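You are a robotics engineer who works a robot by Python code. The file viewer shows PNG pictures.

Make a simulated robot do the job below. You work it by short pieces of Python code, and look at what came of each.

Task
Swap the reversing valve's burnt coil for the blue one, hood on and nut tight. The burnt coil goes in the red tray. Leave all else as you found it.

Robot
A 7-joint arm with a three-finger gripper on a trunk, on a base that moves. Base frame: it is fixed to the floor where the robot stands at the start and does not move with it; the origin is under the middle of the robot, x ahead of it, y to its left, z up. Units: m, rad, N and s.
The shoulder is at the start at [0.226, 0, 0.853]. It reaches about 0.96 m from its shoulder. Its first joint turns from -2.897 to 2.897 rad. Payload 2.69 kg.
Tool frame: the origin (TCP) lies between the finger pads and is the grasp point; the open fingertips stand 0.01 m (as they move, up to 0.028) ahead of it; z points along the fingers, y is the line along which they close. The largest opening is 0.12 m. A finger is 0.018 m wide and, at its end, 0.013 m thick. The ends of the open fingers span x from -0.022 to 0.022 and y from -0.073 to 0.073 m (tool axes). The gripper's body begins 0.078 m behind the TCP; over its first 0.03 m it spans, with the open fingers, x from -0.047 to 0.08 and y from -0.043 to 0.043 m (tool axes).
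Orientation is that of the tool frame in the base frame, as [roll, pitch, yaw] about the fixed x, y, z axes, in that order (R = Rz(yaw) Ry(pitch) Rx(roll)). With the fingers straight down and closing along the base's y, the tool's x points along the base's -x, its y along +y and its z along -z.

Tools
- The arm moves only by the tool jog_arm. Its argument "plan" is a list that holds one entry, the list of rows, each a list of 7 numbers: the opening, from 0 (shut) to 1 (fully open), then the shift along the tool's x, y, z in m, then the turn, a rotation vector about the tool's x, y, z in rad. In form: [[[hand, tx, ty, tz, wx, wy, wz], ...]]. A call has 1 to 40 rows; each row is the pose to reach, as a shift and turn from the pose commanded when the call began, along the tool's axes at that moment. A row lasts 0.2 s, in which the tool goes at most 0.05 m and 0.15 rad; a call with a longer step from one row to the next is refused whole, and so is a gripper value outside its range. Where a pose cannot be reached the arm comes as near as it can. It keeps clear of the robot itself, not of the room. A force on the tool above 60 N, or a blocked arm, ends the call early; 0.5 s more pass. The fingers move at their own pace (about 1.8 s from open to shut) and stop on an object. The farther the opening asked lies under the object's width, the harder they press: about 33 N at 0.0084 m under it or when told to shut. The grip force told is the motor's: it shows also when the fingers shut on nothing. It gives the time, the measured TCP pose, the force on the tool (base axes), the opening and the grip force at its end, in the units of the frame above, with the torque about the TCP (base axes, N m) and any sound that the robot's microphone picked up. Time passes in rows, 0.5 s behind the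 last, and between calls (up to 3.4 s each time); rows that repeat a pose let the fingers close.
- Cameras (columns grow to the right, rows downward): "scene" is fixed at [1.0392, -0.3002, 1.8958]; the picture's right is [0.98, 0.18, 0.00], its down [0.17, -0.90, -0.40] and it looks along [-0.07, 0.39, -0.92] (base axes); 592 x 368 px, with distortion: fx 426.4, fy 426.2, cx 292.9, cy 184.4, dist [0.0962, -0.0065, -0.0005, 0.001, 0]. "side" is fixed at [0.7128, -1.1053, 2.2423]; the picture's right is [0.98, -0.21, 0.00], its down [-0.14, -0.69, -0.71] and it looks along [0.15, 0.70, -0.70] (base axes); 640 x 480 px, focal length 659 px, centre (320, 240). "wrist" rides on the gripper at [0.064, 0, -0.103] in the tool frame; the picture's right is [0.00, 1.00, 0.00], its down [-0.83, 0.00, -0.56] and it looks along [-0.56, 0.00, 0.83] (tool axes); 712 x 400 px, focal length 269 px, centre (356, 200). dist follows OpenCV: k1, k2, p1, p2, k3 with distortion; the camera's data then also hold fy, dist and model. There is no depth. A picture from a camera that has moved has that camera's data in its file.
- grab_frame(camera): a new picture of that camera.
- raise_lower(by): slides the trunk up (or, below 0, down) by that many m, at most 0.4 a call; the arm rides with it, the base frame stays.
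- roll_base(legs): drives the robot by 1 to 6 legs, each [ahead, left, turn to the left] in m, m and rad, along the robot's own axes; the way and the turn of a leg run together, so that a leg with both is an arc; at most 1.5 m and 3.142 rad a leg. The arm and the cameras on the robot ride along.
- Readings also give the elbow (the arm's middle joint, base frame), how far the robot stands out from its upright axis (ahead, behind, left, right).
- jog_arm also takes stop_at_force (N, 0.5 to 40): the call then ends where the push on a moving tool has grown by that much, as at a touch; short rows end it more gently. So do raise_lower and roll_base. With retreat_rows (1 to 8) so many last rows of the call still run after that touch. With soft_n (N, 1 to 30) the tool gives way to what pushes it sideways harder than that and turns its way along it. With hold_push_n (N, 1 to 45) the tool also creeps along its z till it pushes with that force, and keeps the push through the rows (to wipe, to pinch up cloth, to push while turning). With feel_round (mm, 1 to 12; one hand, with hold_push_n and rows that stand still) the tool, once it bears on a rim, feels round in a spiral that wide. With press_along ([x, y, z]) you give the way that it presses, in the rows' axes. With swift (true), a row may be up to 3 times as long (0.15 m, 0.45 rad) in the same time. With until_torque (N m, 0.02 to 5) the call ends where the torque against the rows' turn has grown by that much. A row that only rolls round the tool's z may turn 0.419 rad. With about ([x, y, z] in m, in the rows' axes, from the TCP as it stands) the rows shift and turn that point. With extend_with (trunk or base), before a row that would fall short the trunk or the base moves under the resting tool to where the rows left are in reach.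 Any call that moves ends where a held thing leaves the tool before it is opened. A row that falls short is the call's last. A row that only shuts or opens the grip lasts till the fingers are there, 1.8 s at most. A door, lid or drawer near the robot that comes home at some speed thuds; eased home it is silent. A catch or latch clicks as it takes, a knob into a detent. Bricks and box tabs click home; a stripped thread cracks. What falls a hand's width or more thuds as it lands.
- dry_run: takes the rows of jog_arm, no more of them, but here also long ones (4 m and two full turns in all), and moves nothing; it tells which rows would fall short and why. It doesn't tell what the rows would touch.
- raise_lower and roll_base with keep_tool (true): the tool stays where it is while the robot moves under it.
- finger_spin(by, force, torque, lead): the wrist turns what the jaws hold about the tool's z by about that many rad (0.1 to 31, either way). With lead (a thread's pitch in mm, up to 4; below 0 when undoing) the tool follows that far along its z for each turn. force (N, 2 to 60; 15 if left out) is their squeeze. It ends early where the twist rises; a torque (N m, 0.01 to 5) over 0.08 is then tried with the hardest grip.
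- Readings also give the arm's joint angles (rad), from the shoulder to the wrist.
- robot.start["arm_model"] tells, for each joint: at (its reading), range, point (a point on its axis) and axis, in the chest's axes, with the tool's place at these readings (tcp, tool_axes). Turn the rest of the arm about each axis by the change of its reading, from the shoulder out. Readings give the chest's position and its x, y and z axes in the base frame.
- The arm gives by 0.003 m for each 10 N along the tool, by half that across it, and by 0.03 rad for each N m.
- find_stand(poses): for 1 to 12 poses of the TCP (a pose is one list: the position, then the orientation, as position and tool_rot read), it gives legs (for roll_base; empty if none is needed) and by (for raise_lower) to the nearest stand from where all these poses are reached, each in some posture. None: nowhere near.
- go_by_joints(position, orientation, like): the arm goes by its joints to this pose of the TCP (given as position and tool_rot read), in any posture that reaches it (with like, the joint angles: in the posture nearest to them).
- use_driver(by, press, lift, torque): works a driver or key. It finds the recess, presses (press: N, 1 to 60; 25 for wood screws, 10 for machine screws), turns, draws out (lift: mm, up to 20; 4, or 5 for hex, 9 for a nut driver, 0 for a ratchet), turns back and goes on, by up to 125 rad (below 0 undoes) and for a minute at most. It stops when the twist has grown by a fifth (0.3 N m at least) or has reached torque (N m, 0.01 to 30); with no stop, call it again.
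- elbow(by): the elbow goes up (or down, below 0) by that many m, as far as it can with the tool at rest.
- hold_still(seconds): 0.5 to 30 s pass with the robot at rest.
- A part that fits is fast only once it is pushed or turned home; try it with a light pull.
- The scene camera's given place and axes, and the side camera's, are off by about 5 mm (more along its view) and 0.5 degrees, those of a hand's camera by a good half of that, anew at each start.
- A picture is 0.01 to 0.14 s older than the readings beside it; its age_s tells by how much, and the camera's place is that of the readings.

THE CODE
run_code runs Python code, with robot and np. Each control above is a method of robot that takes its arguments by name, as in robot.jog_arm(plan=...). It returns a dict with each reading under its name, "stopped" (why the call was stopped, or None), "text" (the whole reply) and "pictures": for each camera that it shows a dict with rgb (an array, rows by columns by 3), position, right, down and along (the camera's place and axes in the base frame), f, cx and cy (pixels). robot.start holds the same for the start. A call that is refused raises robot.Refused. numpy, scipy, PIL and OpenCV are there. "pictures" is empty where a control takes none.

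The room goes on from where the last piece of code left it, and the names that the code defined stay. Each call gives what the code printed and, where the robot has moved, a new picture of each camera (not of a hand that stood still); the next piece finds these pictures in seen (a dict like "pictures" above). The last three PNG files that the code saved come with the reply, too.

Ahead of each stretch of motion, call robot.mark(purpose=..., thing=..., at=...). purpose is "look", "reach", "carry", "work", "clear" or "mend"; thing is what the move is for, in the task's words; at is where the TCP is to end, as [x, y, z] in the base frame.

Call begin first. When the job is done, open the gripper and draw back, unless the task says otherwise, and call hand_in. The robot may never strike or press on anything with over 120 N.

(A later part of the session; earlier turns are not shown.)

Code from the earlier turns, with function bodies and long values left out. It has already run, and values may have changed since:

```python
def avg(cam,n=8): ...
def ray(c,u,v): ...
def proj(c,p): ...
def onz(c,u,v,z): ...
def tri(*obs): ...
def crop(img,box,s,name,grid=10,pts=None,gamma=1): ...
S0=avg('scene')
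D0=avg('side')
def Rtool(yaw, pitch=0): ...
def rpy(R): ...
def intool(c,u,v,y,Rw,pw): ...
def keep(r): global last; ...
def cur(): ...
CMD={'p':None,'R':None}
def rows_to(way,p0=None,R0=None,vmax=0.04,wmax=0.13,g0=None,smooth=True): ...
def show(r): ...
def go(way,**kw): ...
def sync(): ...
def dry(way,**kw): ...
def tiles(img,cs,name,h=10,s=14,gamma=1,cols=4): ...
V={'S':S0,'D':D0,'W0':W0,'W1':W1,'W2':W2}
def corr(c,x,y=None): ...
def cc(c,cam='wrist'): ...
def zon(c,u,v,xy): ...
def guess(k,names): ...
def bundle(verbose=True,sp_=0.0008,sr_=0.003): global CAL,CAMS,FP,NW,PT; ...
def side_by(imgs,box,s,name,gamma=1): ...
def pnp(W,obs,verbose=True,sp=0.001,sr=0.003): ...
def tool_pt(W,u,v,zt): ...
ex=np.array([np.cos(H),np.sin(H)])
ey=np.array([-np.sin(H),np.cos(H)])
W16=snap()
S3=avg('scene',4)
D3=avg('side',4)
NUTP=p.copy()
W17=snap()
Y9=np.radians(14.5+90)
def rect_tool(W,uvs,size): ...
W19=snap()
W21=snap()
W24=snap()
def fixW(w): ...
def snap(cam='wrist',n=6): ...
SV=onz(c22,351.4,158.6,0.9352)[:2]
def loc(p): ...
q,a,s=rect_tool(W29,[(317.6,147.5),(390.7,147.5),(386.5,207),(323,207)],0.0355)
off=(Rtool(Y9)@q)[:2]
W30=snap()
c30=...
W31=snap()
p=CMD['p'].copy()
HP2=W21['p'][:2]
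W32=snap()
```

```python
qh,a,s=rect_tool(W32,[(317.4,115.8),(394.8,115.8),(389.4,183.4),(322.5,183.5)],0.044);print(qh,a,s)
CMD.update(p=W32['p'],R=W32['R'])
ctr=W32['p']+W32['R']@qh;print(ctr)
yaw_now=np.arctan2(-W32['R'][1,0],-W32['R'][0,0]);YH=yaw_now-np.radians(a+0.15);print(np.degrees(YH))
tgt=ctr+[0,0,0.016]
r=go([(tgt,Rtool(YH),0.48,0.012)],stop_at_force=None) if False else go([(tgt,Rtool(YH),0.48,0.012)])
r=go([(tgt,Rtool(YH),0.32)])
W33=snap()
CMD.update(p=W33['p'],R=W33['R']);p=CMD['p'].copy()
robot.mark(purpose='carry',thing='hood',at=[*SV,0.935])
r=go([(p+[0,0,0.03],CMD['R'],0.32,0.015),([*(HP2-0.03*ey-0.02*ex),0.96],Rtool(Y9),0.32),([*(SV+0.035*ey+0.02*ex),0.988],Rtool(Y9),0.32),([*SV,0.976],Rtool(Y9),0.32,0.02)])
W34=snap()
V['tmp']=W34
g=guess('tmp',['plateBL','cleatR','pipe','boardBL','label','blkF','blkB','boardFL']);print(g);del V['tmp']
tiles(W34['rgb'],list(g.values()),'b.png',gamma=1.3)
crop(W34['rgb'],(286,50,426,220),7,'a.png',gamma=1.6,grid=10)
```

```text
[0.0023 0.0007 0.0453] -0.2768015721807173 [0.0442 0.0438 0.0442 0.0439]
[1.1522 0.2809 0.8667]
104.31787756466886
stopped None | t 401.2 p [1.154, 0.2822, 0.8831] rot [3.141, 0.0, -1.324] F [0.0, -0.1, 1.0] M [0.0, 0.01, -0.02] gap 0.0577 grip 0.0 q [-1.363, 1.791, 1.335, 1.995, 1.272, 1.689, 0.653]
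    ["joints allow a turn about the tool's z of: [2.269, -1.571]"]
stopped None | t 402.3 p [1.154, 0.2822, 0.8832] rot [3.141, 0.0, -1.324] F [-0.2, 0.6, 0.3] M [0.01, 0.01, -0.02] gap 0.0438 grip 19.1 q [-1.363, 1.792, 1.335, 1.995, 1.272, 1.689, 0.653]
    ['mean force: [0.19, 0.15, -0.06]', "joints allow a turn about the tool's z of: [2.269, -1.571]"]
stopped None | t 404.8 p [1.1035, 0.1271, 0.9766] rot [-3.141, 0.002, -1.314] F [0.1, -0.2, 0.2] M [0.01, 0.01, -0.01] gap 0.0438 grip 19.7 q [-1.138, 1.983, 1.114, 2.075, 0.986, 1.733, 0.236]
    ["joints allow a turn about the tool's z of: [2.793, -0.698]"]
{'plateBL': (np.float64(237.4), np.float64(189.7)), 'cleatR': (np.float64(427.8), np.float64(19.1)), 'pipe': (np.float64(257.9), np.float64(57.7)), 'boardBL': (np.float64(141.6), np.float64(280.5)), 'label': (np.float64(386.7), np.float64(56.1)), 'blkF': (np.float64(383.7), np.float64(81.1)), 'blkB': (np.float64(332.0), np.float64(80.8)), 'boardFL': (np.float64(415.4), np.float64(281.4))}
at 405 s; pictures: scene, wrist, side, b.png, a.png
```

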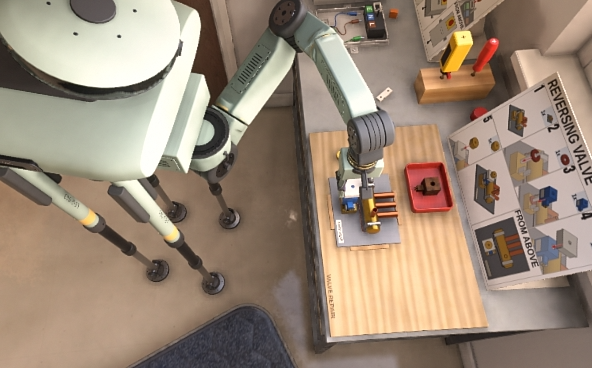

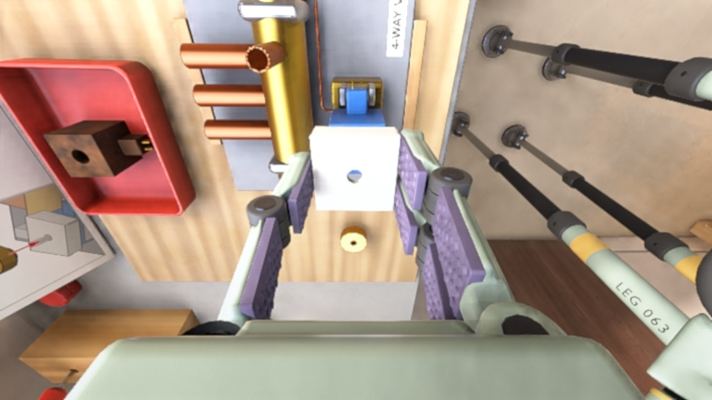

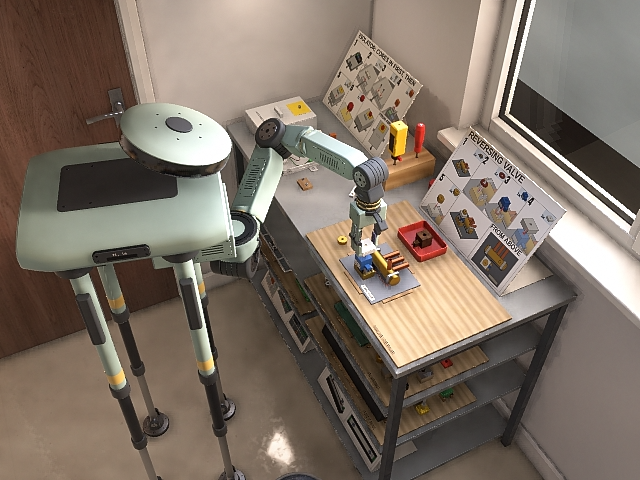

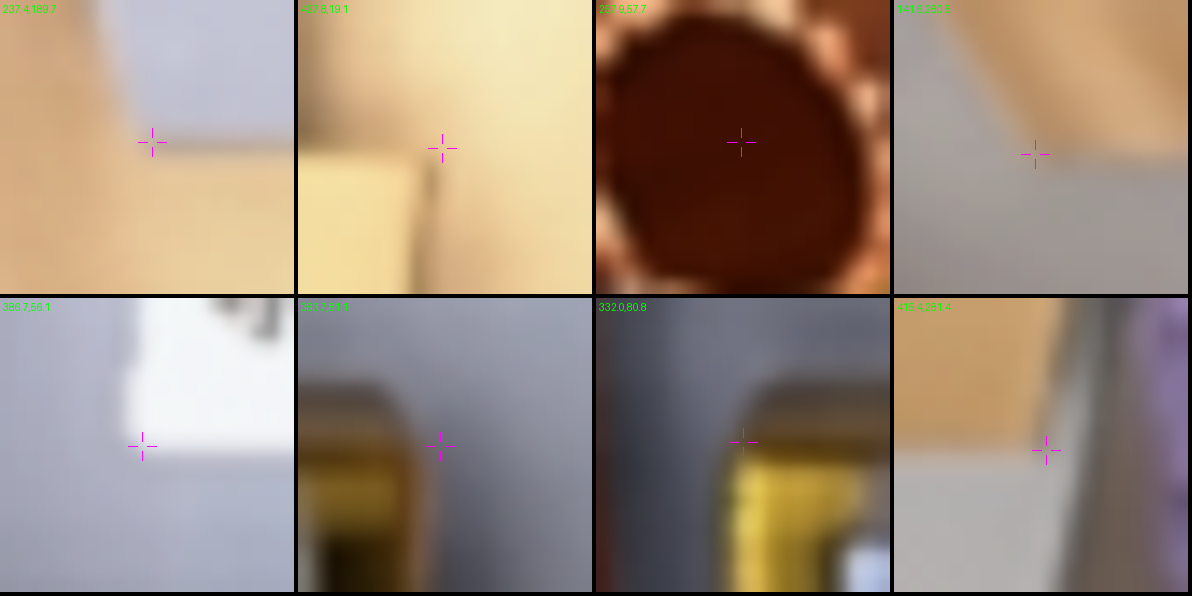

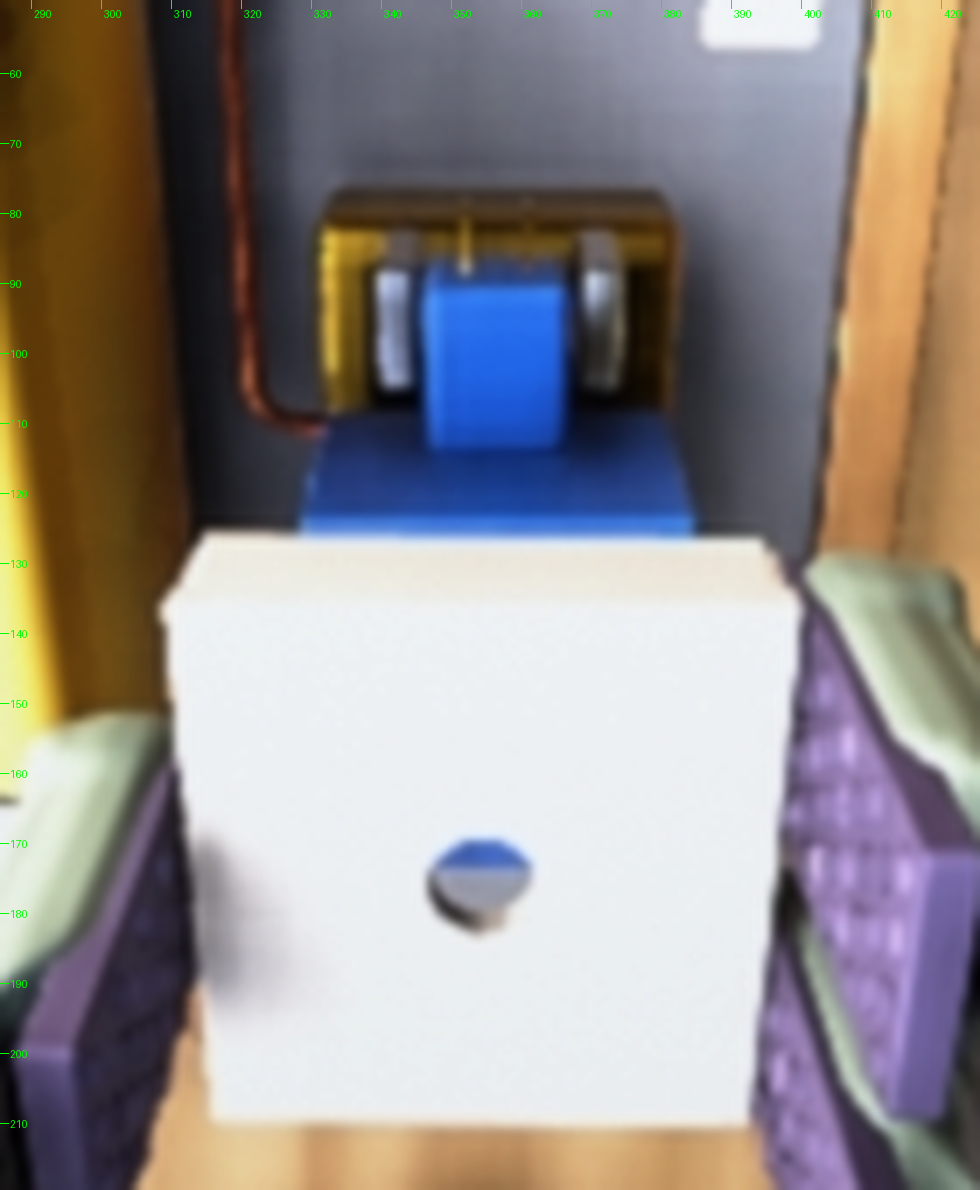

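```python
c34=pnp(W34,{'plateBL':(236.7,190.4),'cleatR':(427,19.5),'pipe':(257.6,58.7),'boardBL':(142,281.2),'label':(385.5,56.6),'blkF':(383,82),'blkB':(331,82),'boardFL':(414.7,281.5)})
qh,a,s=rect_tool(W34,[(308.3,135.3),(400.3,135.7),(393,210.4),(315.7,210)],0.044);print(qh,a,s)
print(tool_pt(W34,354.2,176,qh[2]))
print(c34['p']+c34['R']@qh-np.r_[SV,0],c34['R'],np.degrees(np.arctan2(-c34['R'][1,0],-c34['R'][0,0])))
CMD.update(p=c34['p'],R=c34['R'])
offh=(Rtool(Y9)@qh)[:2]
robot.mark(purpose='work',thing='hood',at=[*(SV-offh),0.936])
r=go([([*(SV-offh),0.969],Rtool(Y9),0.32),([*(SV-offh),0.9352+0.005+qh[2]],Rtool(Y9),0.32)],vmax=0.005,stop_at_force=4)
W35=snap()
V['tmp']=W35
g=guess('tmp',['plateBL','cleatR','pipe','boardBL','label','blkF','blkB','boardFL']);print(g);del V['tmp']
tiles(W35['rgb'],list(g.values()),'b.png',gamma=1.3)
crop(W35['rgb'],(286,50,426,220),7,'a.png',gamma=1.6,grid=10)
```

```text
pose corr [-0.0002 -0.0006  0.0001 -0.0003  0.0013 -0.0012] tcp [1.1046 0.127  0.9769] res {'plateBL': array([ 0.4, -0.2]), 'cleatR': array([-0.2,  0.3]), 'pipe': array([-0.4,  0.2]), 'boardBL': array([-0.5, -0.1]), 'label': array([0.4, 0.2]), 'blkF': array([-0.1, -0.3]), 'blkB': array([ 0.3, -0.4]), 'boardFL': array([ 0.5, -0.1])}
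[ 0.0014 -0.0003  0.0164] 0.103609294294381 [0.044  0.044  0.0441 0.044 ]
[ 0.0014 -0.0003  0.0164]
[ 0.0027 -0.0037  0.9605] [[ 0.2512 -0.9679  0.0003]
 [-0.9679 -0.2512  0.0019]
 [-0.0018 -0.0008 -1.    ]] 104.54716745393267
stopped None | t 406.2 p [1.1017, 0.1303, 0.9562] rot [-3.141, 0.001, -1.317] F [-0.5, 0.0, 0.2] M [0.02, 0.02, -0.01] gap 0.0438 grip 19.6 q [-1.154, 1.957, 1.14, 2.122, 1.016, 1.705, 0.229]
    ["joints allow a turn about the tool's z of: [2.793, -0.698]"]
{'plateBL': (np.float64(225.3), np.float64(197.1)), 'cleatR': (np.float64(431.8), np.float64(11.4)), 'pipe': (np.float64(236.5), np.float64(52.6)), 'boardBL': (np.float64(127.0), np.float64(291.1)), 'label': (np.float64(386.1), np.float64(52.7)), 'blkF': (np.float64(382.7), np.float64(80.2)), 'blkB': (np.float64(325.3), np.float64(79.9)), 'boardFL': (np.float64(416.4), np.float64(292.3))}
at 406 s; pictures: scene, wrist, side, b.png, a.png
```

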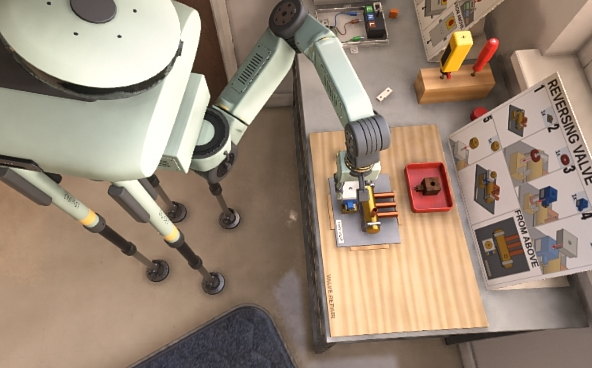

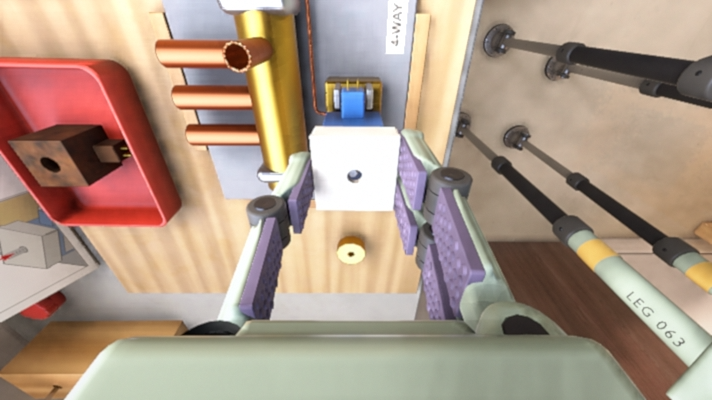

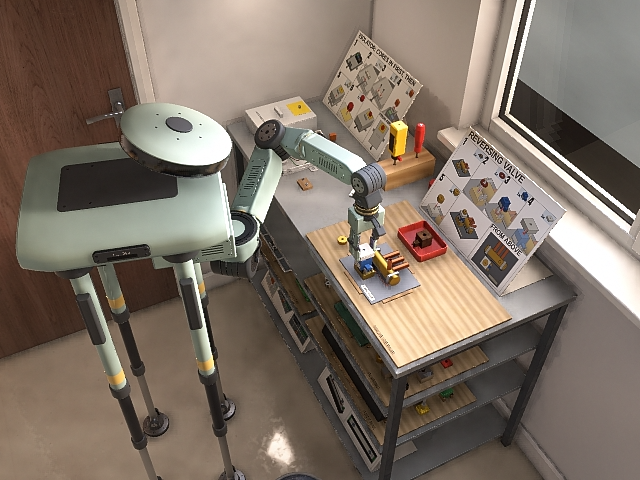

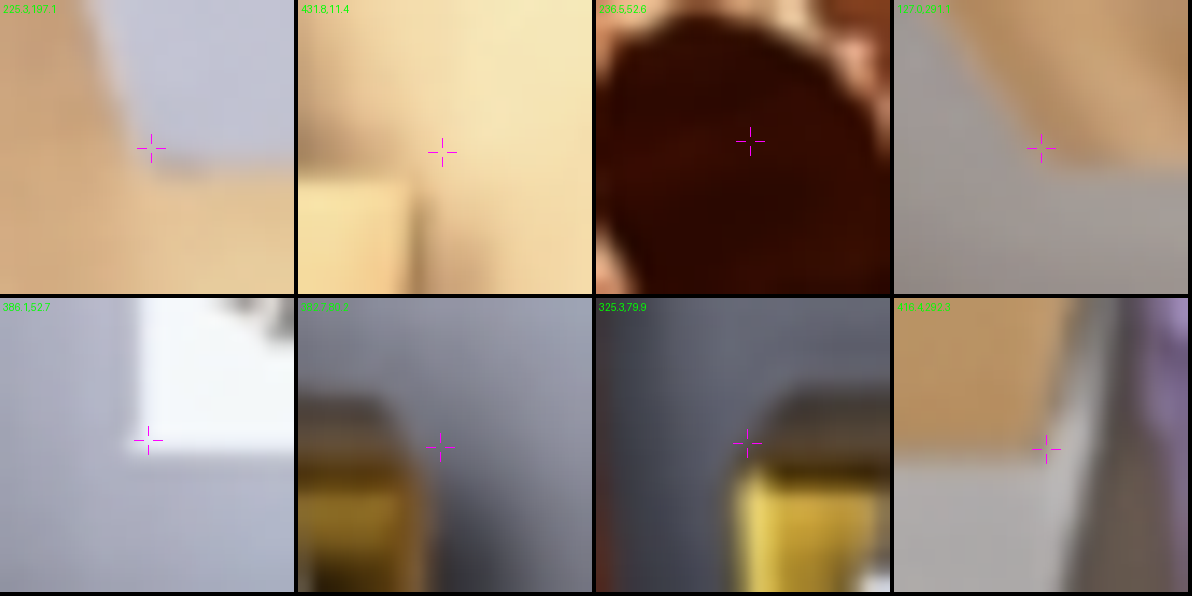

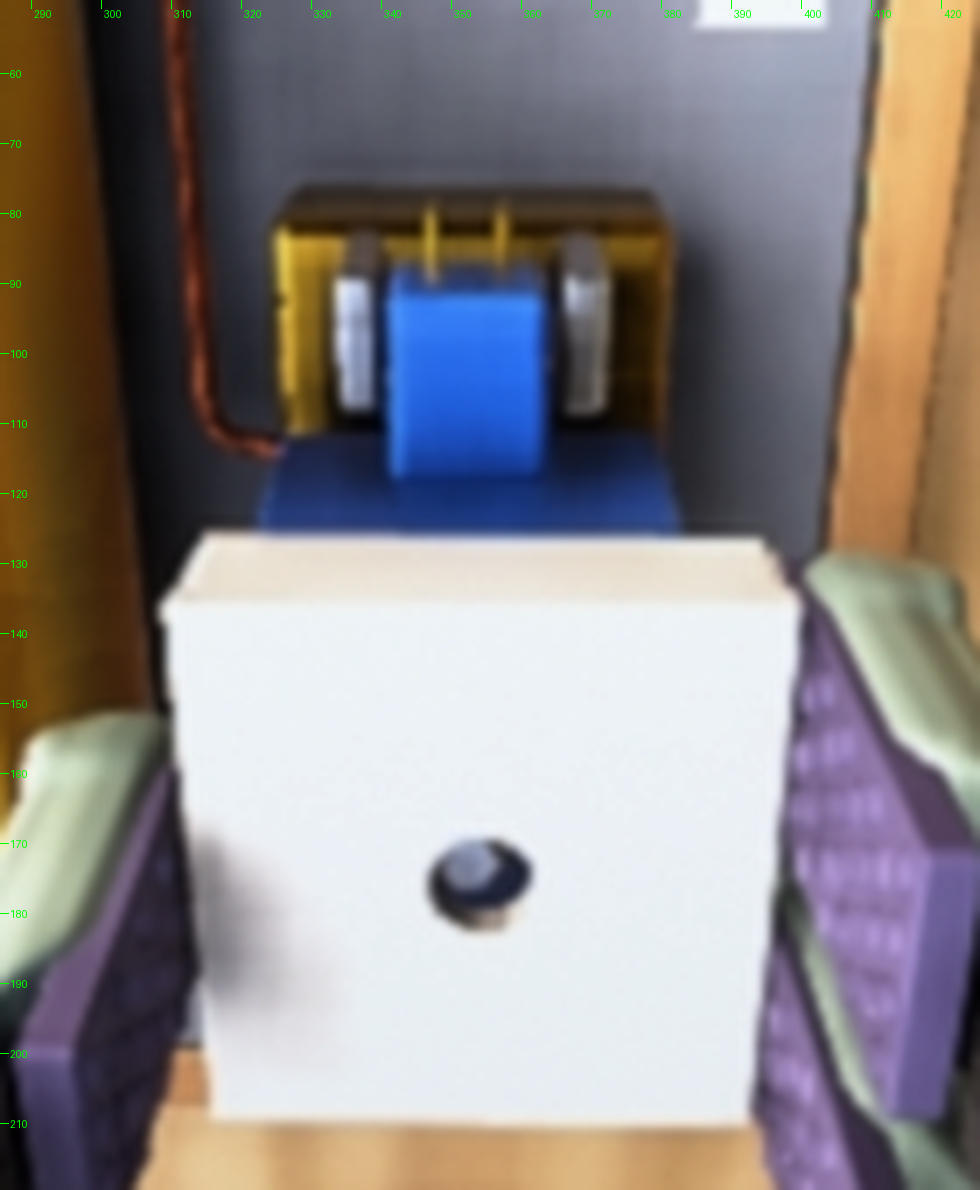

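```python
c35=pnp(W35,{'plateBL':(224.8,199),'cleatR':(430.3,13.4),'pipe':(235.6,55),'boardBL':(127,292.6),'label':(385,53.7),'blkF':(381.8,82.6),'blkB':(324.4,82.4),'boardFL':(415.9,293.1)})
hp=c35['p']+c35['R']@qh;print(hp-np.r_[SV,0])
zt=c35['p'][2]-0.9352
d1=c35['R']@(tool_pt(W35,352.7,172.8,zt)-qh);print('stud - hole',d1)
dd=(d1[:2]+(SV-hp[:2]))/2;print(dd)
CMD.update(p=c35['p'],R=c35['R']);p=c35['p'].copy()
xy=p[:2]+dd
r=go([([*xy,p[2]-0.001],Rtool(Y9),0.32),([*xy,0.941],Rtool(Y9),0.32,0.003),([*xy,0.930],Rtool(Y9),0.32,0.002)],stop_at_force=5)
W36=snap()
side_by([W19['rgb'],W36['rgb']],(300,60,410,235),6,'c.png',gamma=1.3)
```

```text
pose corr [-0.0002 -0.001  -0.0003 -0.0018  0.001  -0.0015] tcp [1.101  0.1297 0.9563] res {'plateBL': array([ 0.1, -0.4]), 'cleatR': array([ 0.2, -0. ]), 'pipe': array([-0.1,  0.4]), 'boardBL': array([-0.3, -0. ]), 'label': array([0.1, 0.8]), 'blkF': array([-0.2, -0.6]), 'blkB': array([-0. , -0.6]), 'boardFL': array([0.3, 0.1])}
[-0.0009 -0.001   0.9399]
stud - hole [ 0.0007  0.0008 -0.0047]
[0.0008 0.0009]
stopped stopped in row 12: the force on the tool changed by as much as was asked; the commanded pose now lies on the row's line, as far along as the tool got | t 409.1 p [1.1018, 0.1305, 0.9353] rot [3.134, 0.0, -1.315] F [0.6, -0.5, 0.6] M [-0.02, 0.02, -0.01] gap 0.0438 grip 19.2 q [-1.155, 1.93, 1.178, 2.15, 1.047, 1.679, 0.225]
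    ["joints allow a turn about the tool's z of: [2.793, -0.873]", "stopped in row 12: the force on the tool changed by as much as was asked; the commanded pose now lies on the row's line, as far along as the tool got"]
at 409 s; pictures: scene, wrist, side, c.png
```

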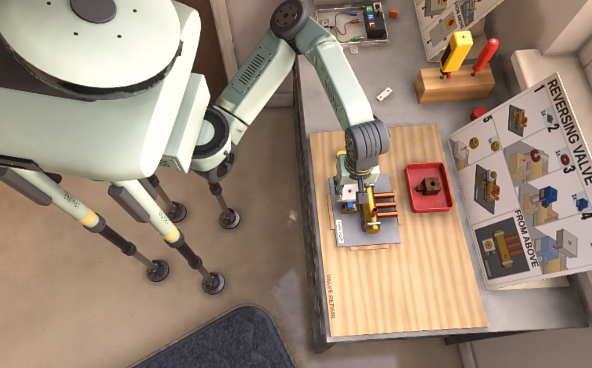

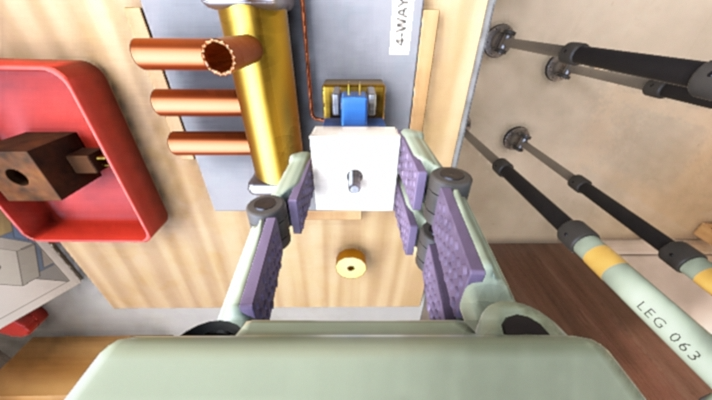

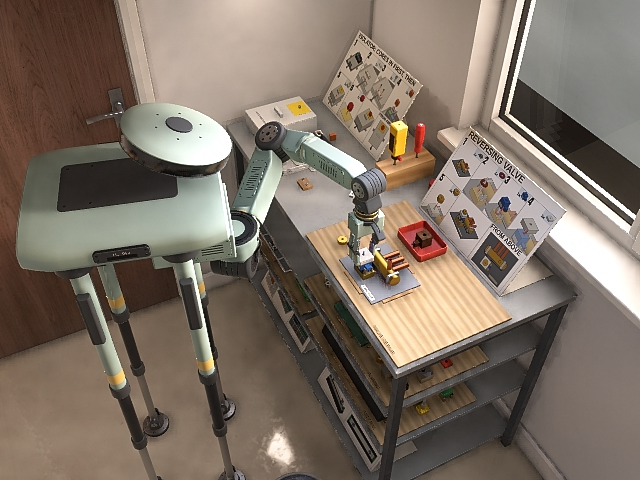

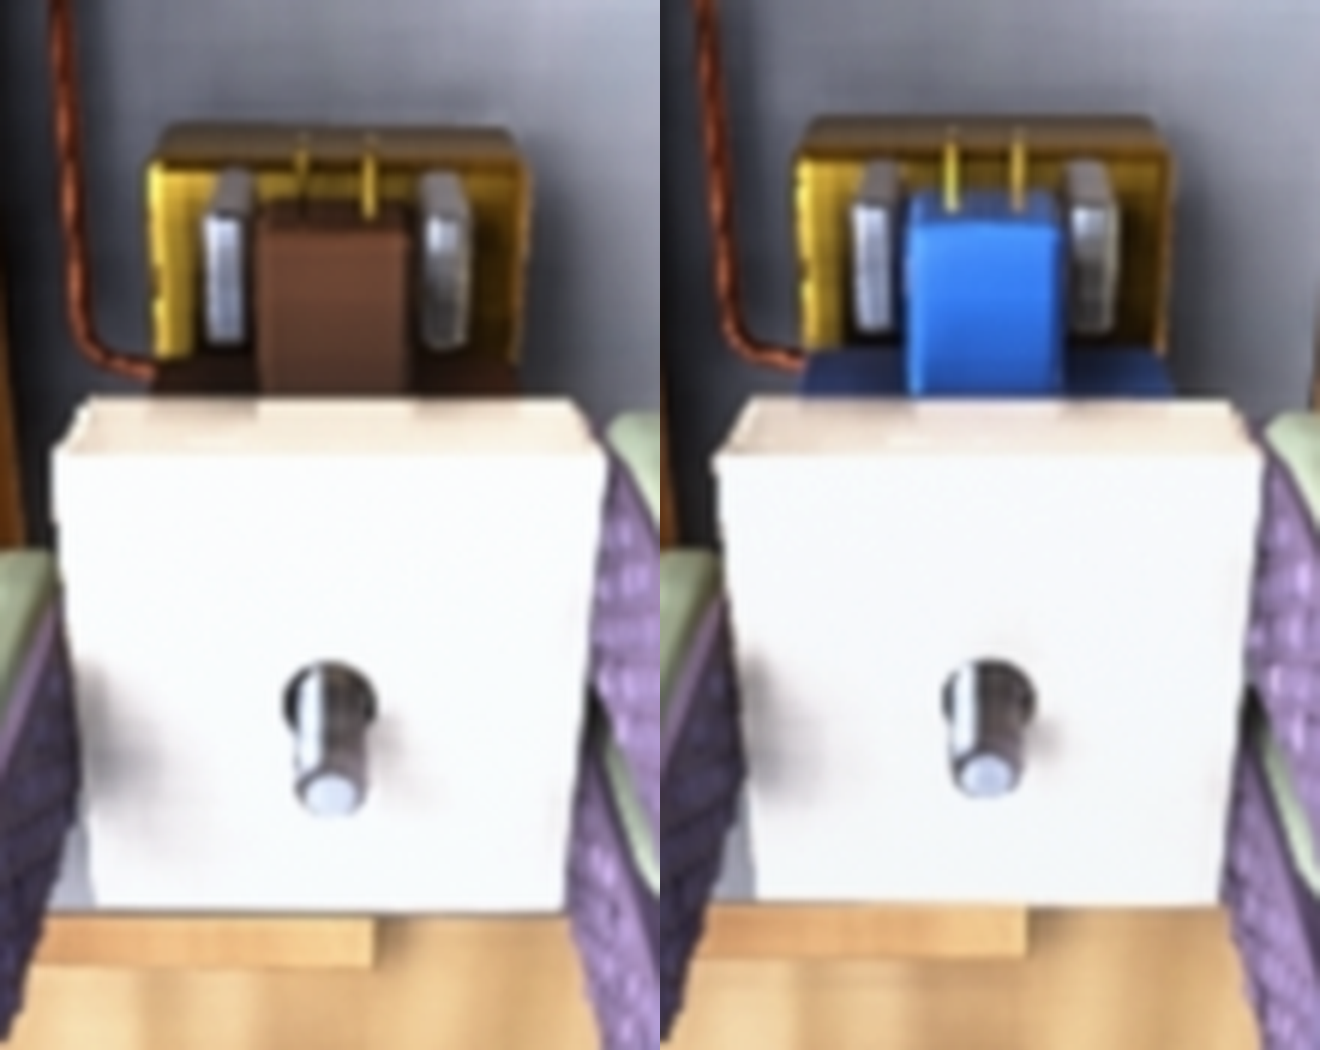

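```python
CMD.update(p=W36['p'],R=W36['R']);p=CMD['p'].copy()
robot.mark(purpose='clear',thing='hood',at=[p[0],p[1],0.977])
r=go([(p,CMD['R'],0.48),(p+[0,0,0.042],CMD['R'],0.48,0.015)])
W37=snap()
side_by([W17['rgb'],W37['rgb']],(310,60,400,195),7,'c.png',gamma=1.3)
V['tmp']=W37
g=guess('tmp',['plateBL','cleatR','pipe','boardBL','label','blkF','blkB','boardFL']);print(g);del V['tmp']
tiles(W37['rgb'],list(g.values()),'b.png',gamma=1.3)
crop(W37['rgb'],(306,90,406,190),10,'a.png',gamma=1.6,grid=10)
```

```text
stopped None | t 410.8 p [1.1014, 0.1304, 0.9782] rot [3.134, 0.0, -1.315] F [-0.5, 0.2, 0.2] M [-0.05, -0.01, -0.01] gap 0.0573 grip 0.0 q [-1.148, 1.976, 1.105, 2.075, 0.977, 1.744, 0.243]
    ["joints allow a turn about the tool's z of: [2.793, -0.524]"]
{'plateBL': (np.float64(233.0), np.float64(185.6)), 'cleatR': (np.float64(423.9), np.float64(10.9)), 'pipe': (np.float64(251.9), np.float64(46.3)), 'boardBL': (np.float64(136.4), np.float64(279.5)), 'label': (np.float64(382.9), np.float64(48.6)), 'blkF': (np.float64(379.9), np.float64(73.2)), 'blkB': (np.float64(327.8), np.float64(73.1)), 'boardFL': (np.float64(413.3), np.float64(278.2))}
at 411 s; pictures: scene, wrist, side, c.png, b.png, a.png
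```

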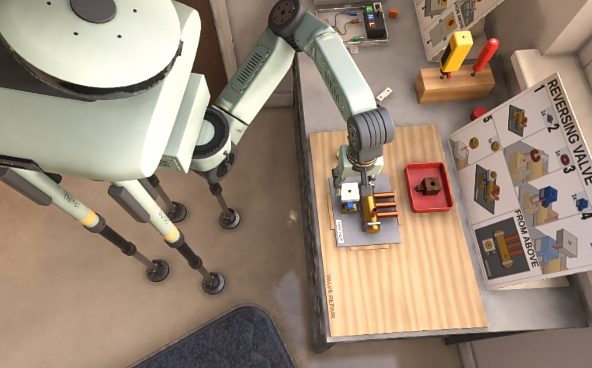

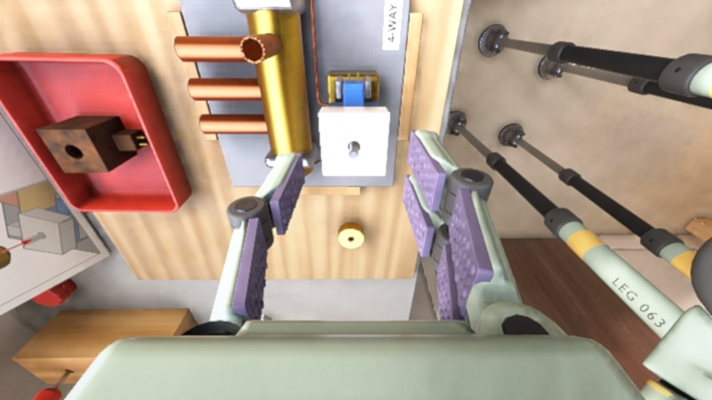

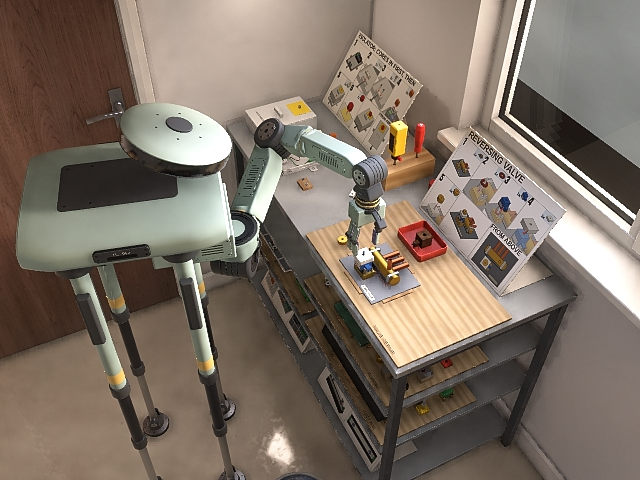

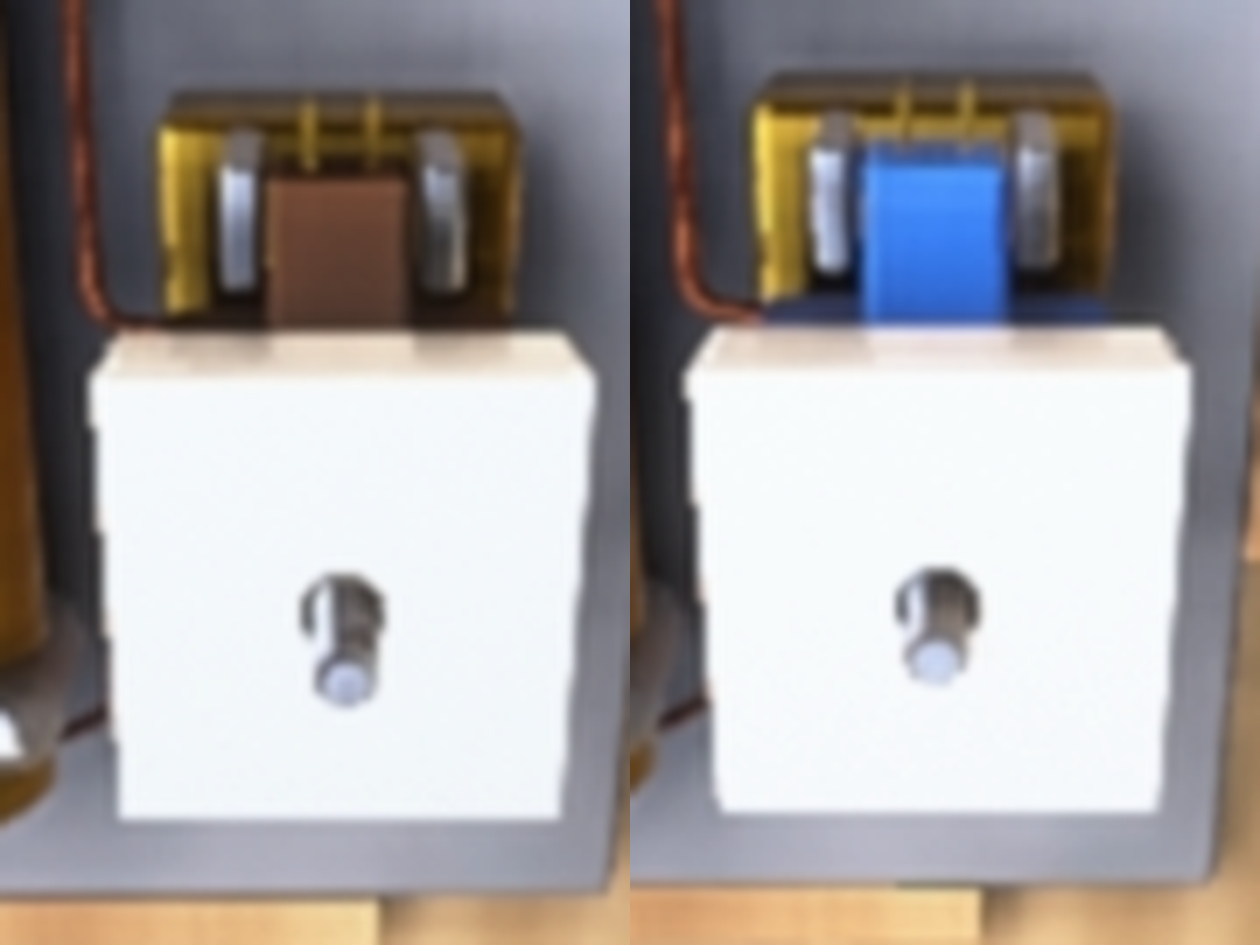

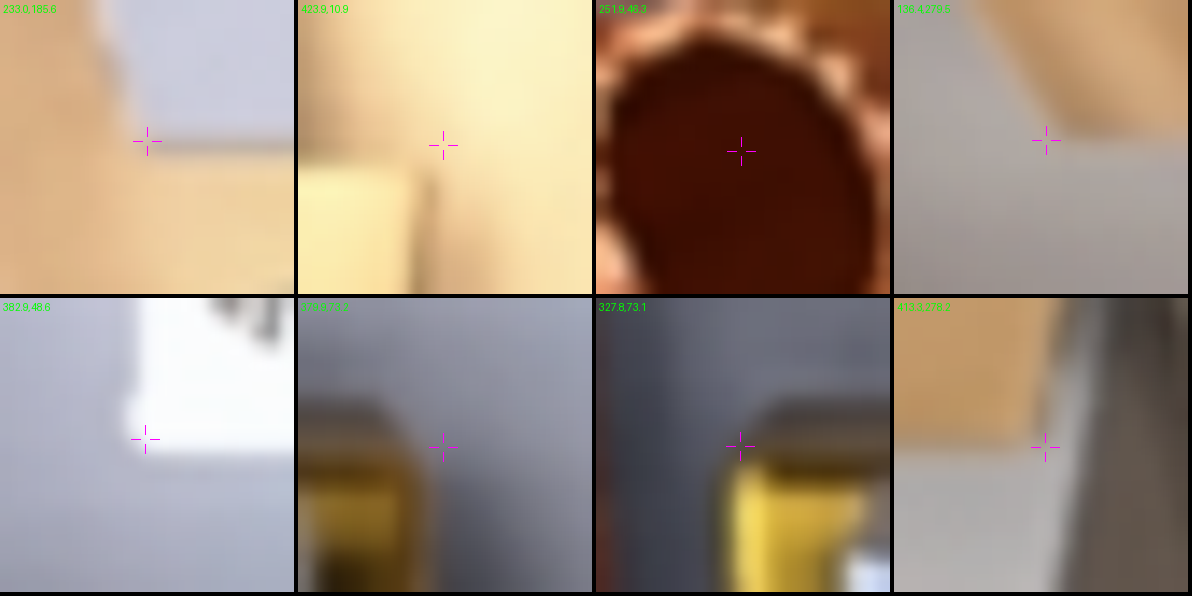

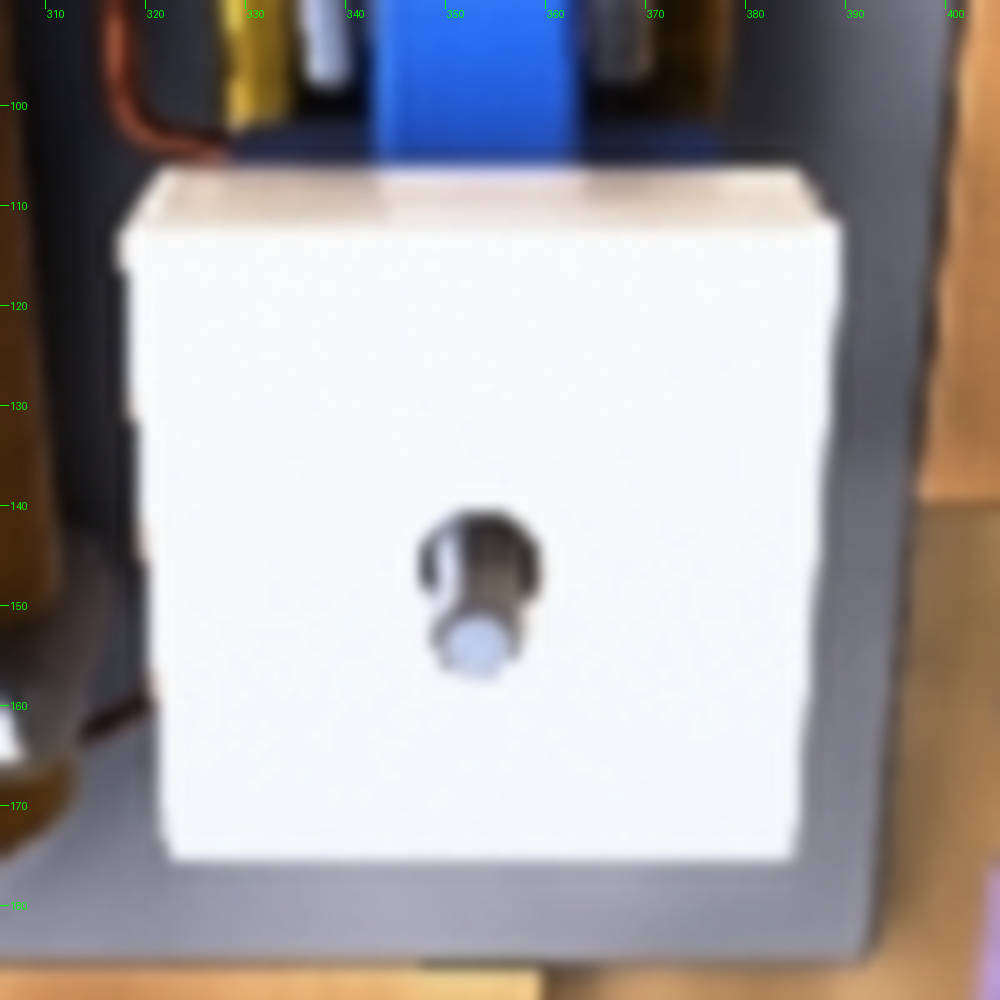

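```python
c37=pnp(W37,{'plateBL':(232.7,186.4),'cleatR':(423,12.3),'pipe':(251.6,49),'boardBL':(137,279.3),'label':(381.7,49.7),'blkF':(379.2,75.3),'blkB':(327.2,75.3),'boardFL':(412.7,278.4),'plateFL':(392.9,185.8)})
c17=pnp(W17,{'plateFL':(396.3,187),'plateBL':(237.3,187.2),'pipe':(258.7,53),'cleatR':(427.8,15.2),'boardFL':(416,278.7),'label':(386.6,51.4),'boardBL':(142.3,280),'blkF':(384,77.5),'blkB':(331.7,77.5)})
for c,uvs,tip,hole in ((c17,[(394.5,113),(389.4,176.4),(326.5,176.4),(322.3,113)],(358.6,157),(358.4,147.5)),(c37,[(389.7,112),(384.9,175.4),(322.2,175.4),(317.5,112.2)],(353.2,154.2),(353.5,146.3))):
    hc=np.array([onz(c,*uv,0.9196) for uv in uvs])
    print(loc(hc.mean(0)),np.linalg.norm(hc-np.roll(hc,1,0),axis=1),'tip',loc(onz(c,*tip,0.9352)),'hole',loc(onz(c,*hole,0.9196)))
S5=avg('scene',6);D5=avg('side',6)
side_by([D0['rgb'],D3['rgb'],D5['rgb']],(348,240,384,285),13,'b.png')
print('nut',onz(c37,350.6,238.3,0.8675),NUTP,W16['p'])
crop(W37['rgb'],(330,215,375,260),16,'a.png',gamma=1.3,grid=5)
```

```text
pose corr [-0.0002 -0.0014  0.0003  0.0023  0.0003 -0.0004] tcp [1.1015 0.1308 0.9783] res {'plateBL': array([ 0.3, -0.1]), 'cleatR': array([-0.1,  0.3]), 'pipe': array([-0.2, -0. ]), 'boardBL': array([-0.1,  0.3]), 'label': array([0.4, 0.5]), 'blkF': array([-0.1, -0.5]), 'blkB': array([-0. , -0.6]), 'boardFL': array([ 0.1, -0.1]), 'plateFL': array([-0.1,  0.3])}
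pose corr [-0.0005 -0.0003  0.0001 -0.0007  0.0021 -0.0011] tcp [1.105  0.1298 0.9784] res {'plateFL': array([0.3, 0.2]), 'plateBL': array([0.4, 0.3]), 'pipe': array([-0.2,  0.1]), 'cleatR': array([-0.2, -0.3]), 'boardFL': array([-0., -0.]), 'label': array([0., 1.]), 'boardBL': array([-0.3, -0.4]), 'blkF': array([-0.2, -0.4]), 'blkB': array([ 0.5, -0.4])}
[ 0.0002 -0.0002  0.9196] [0.0442 0.0441 0.0442 0.0441] tip [ 0.0001 -0.0002  0.9352] hole [0.     0.0002 0.9196]
[-0.0002  0.0007  0.9196] [0.0441 0.0439 0.0439 0.0437] tip [ 0.0001 -0.0004  0.9352] hole [-0.0001  0.001   0.9196]
nut [1.073  0.2538 0.8675] [1.0709 0.2575 0.8824] [1.0716 0.2582 0.8821]
at 411 s; pictures: b.png, a.png
```

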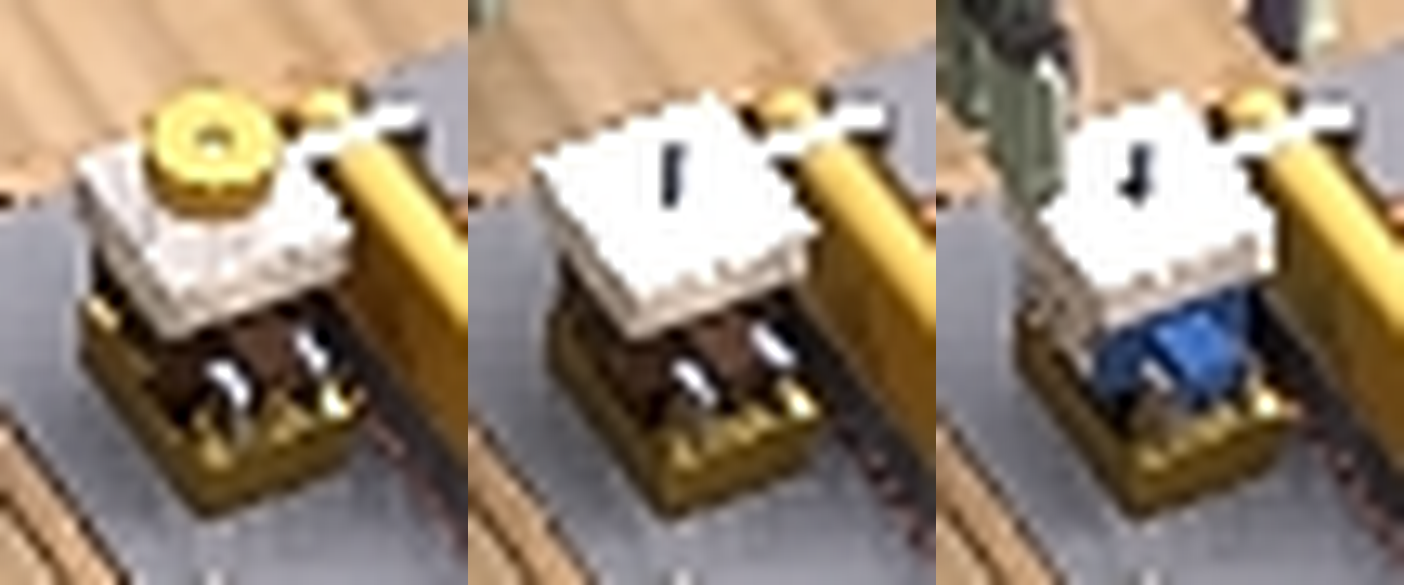

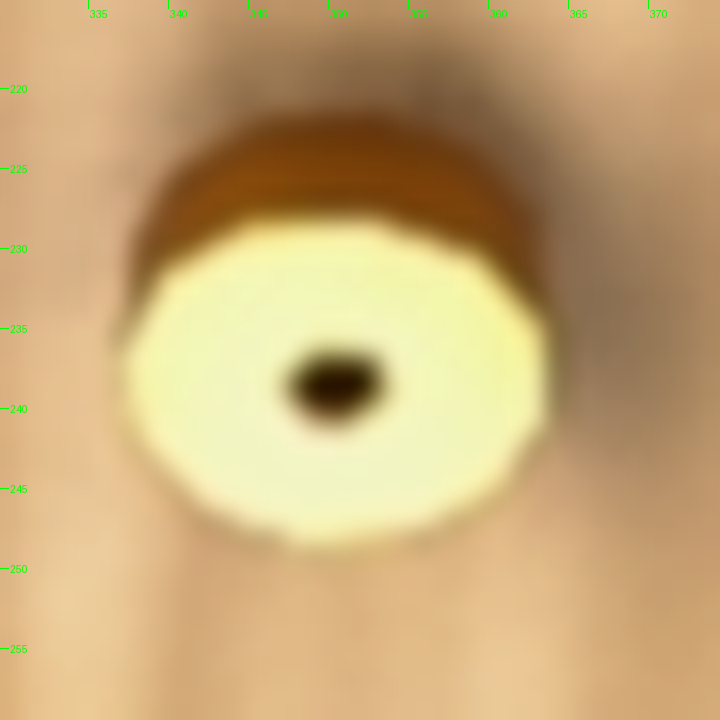

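```python
L=[]
for w,nm in ((W19,'a.png'),(W36,'b.png')):
    V['tmp']=w
    g=guess('tmp',['plateBL','cleatR','pipe','boardBL','label','blkF','blkB','boardFL']);print(g);del V['tmp']
    tiles(w['rgb'],list(g.values()),nm,gamma=1.3)
side_by([S0['rgb'],S3['rgb'],S5['rgb']],(334,176,366,216),14,'c.png')
```

```text
{'plateBL': (np.float64(217.0), np.float64(211.0)), 'cleatR': (np.float64(445.9), np.float64(11.3)), 'pipe': (np.float64(220.1), np.float64(57.9)), 'boardBL': (np.float64(114.4), np.float64(306.0)), 'label': (np.float64(393.8), np.float64(57.1)), 'blkF': (np.float64(390.1), np.float64(88.2)), 'blkB': (np.float64(325.7), np.float64(87.3)), 'boardFL': (np.float64(421.2), np.float64(309.7))}
{'plateBL': (np.float64(214.8), np.float64(209.4)), 'cleatR': (np.float64(439.5), np.float64(7.1)), 'pipe': (np.float64(216.9), np.float64(53.3)), 'boardBL': (np.float64(112.5), np.float64(307.2)), 'label': (np.float64(388.7), np.float64(53.1)), 'blkF': (np.float64(385.5), np.float64(83.6)), 'blkB': (np.float64(321.7), np.float64(83.4)), 'boardFL': (np.float64(419.7), np.float64(305.3))}
at 411 s; pictures: a.png, b.png, c.png
```

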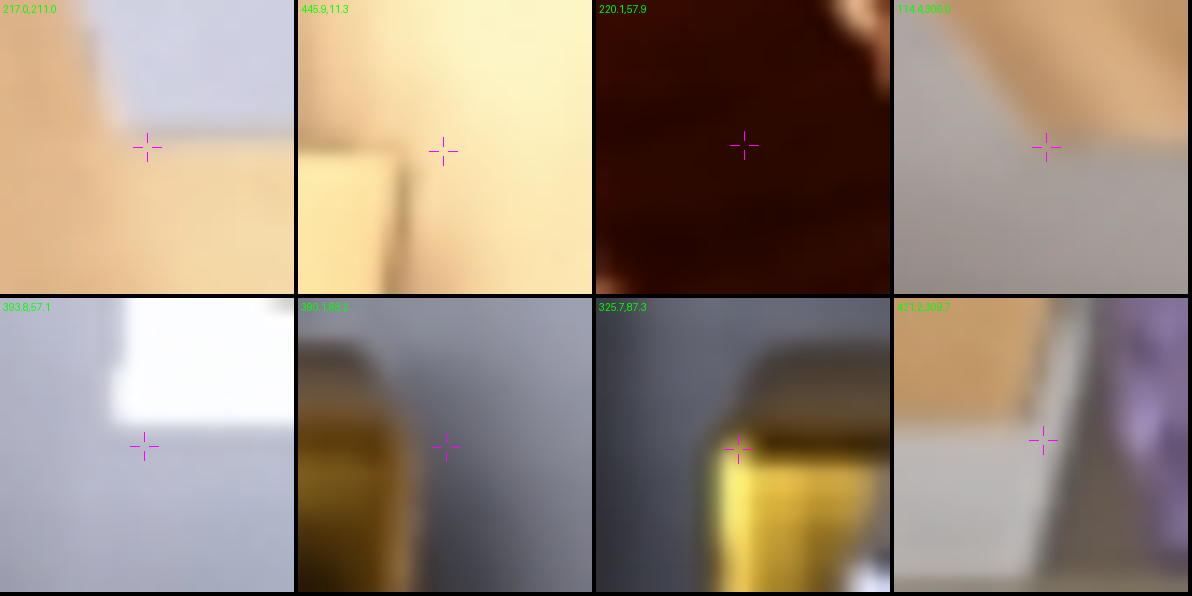

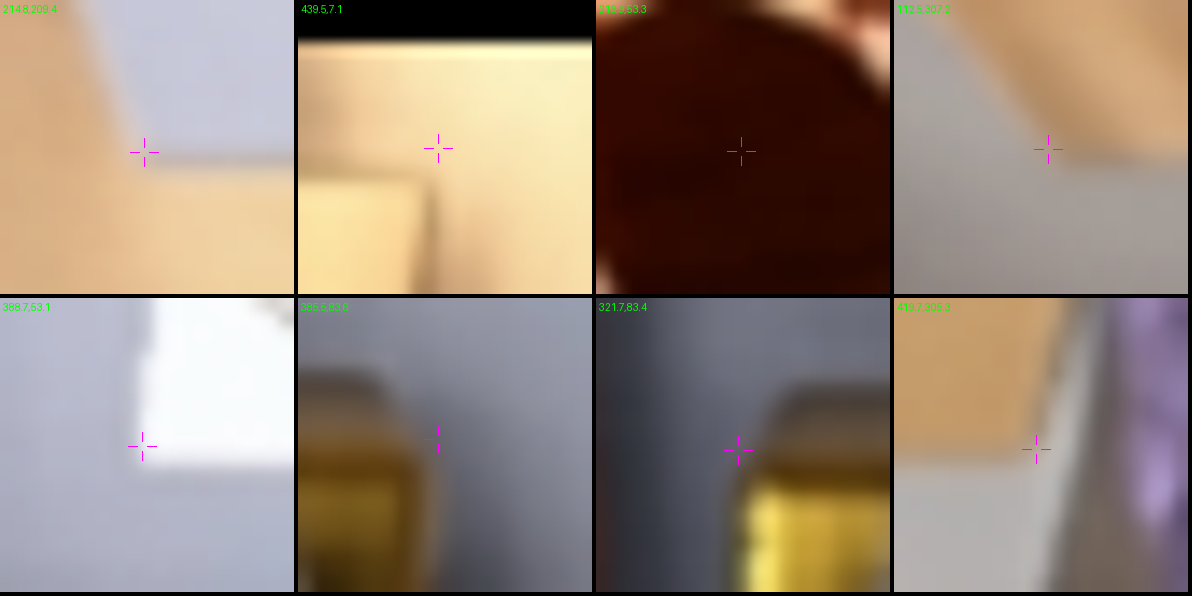

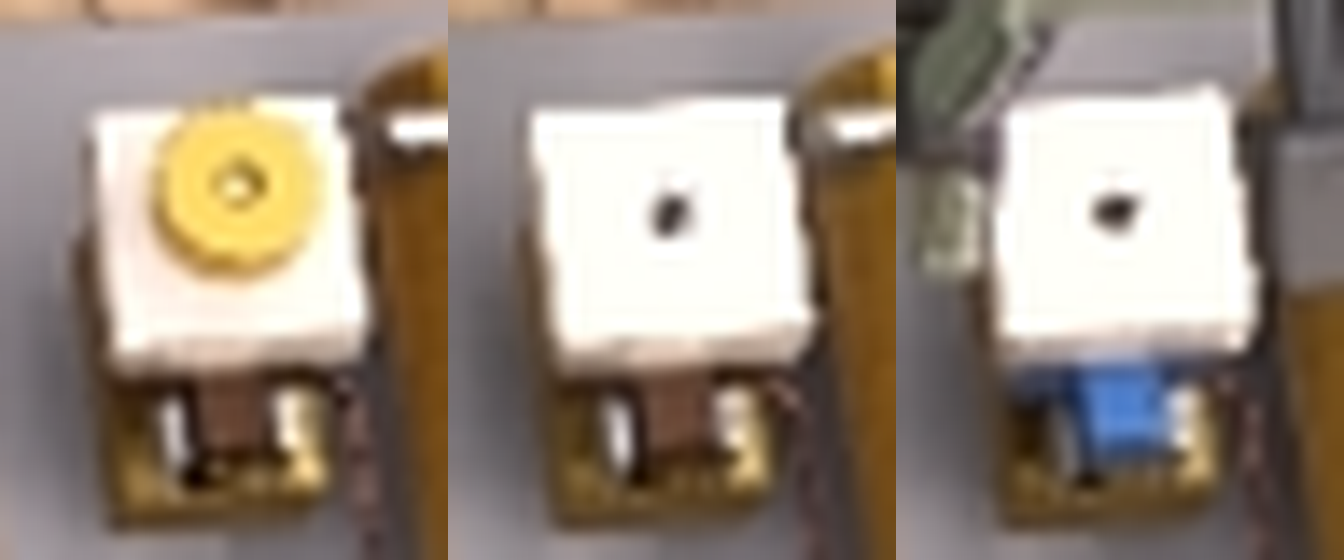

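```python
c19=pnp(W19,{'plateBL':(215.4,210.4),'cleatR':(443.3,11.4),'boardBL':(114.3,305.8),'label':(391.5,55.6),'blkF':(387.8,87.5),'blkB':(324.2,87),'boardFL':(420.1,308.6)},False)
c36=pnp(W36,{'plateBL':(214.5,210.4),'cleatR':(439.2,9.3),'boardBL':(112.9,308.2),'label':(388.3,54.5),'blkF':(385.3,85.5),'blkB':(322,85.4),'boardFL':(418.9,306.3)},False)
q19=rect_tool(W19,[(308.3,134.7),(400.8,135.2),(392.8,211),(315.3,210.5)],0.044)[0]
print(loc(c19['p']+c19['R']@q19),loc(c36['p']+c36['R']@qh))
CMD.update(p=c37['p'],R=c37['R'])
NP2=np.array([1.0725,0.2555])
robot.mark(purpose='reach',thing='nut',at=[*NP2,0.883])
r=go([([*(SV+0.035*ey),0.982],Rtool(Y9),0.36,0.025),([*(NP2-0.025*ey),0.955],Rtool(Y9),0.36),([*NP2,0.912],Rtool(Y9),0.36,0.03)])
W38=snap()
crop(W38['rgb'],(306,100,406,200),10,'a.png',gamma=1.3,grid=10)
```

```text
[ 0.0002 -0.0003  0.9194] [-0.0003  0.0009  0.9201]
stopped None | t 412.5 p [1.0712, 0.2549, 0.9107] rot [3.14, -0.002, -1.316] F [0.4, 0.0, -0.4] M [-0.03, -0.03, -0.01] gap 0.0434 grip 0.1 q [-1.508, 1.801, 1.166, 2.229, 1.136, 1.733, 0.515]
    ["joints allow a turn about the tool's z of: [2.618, -0.873]"]
at 412 s; pictures: scene, wrist, side, a.png
```

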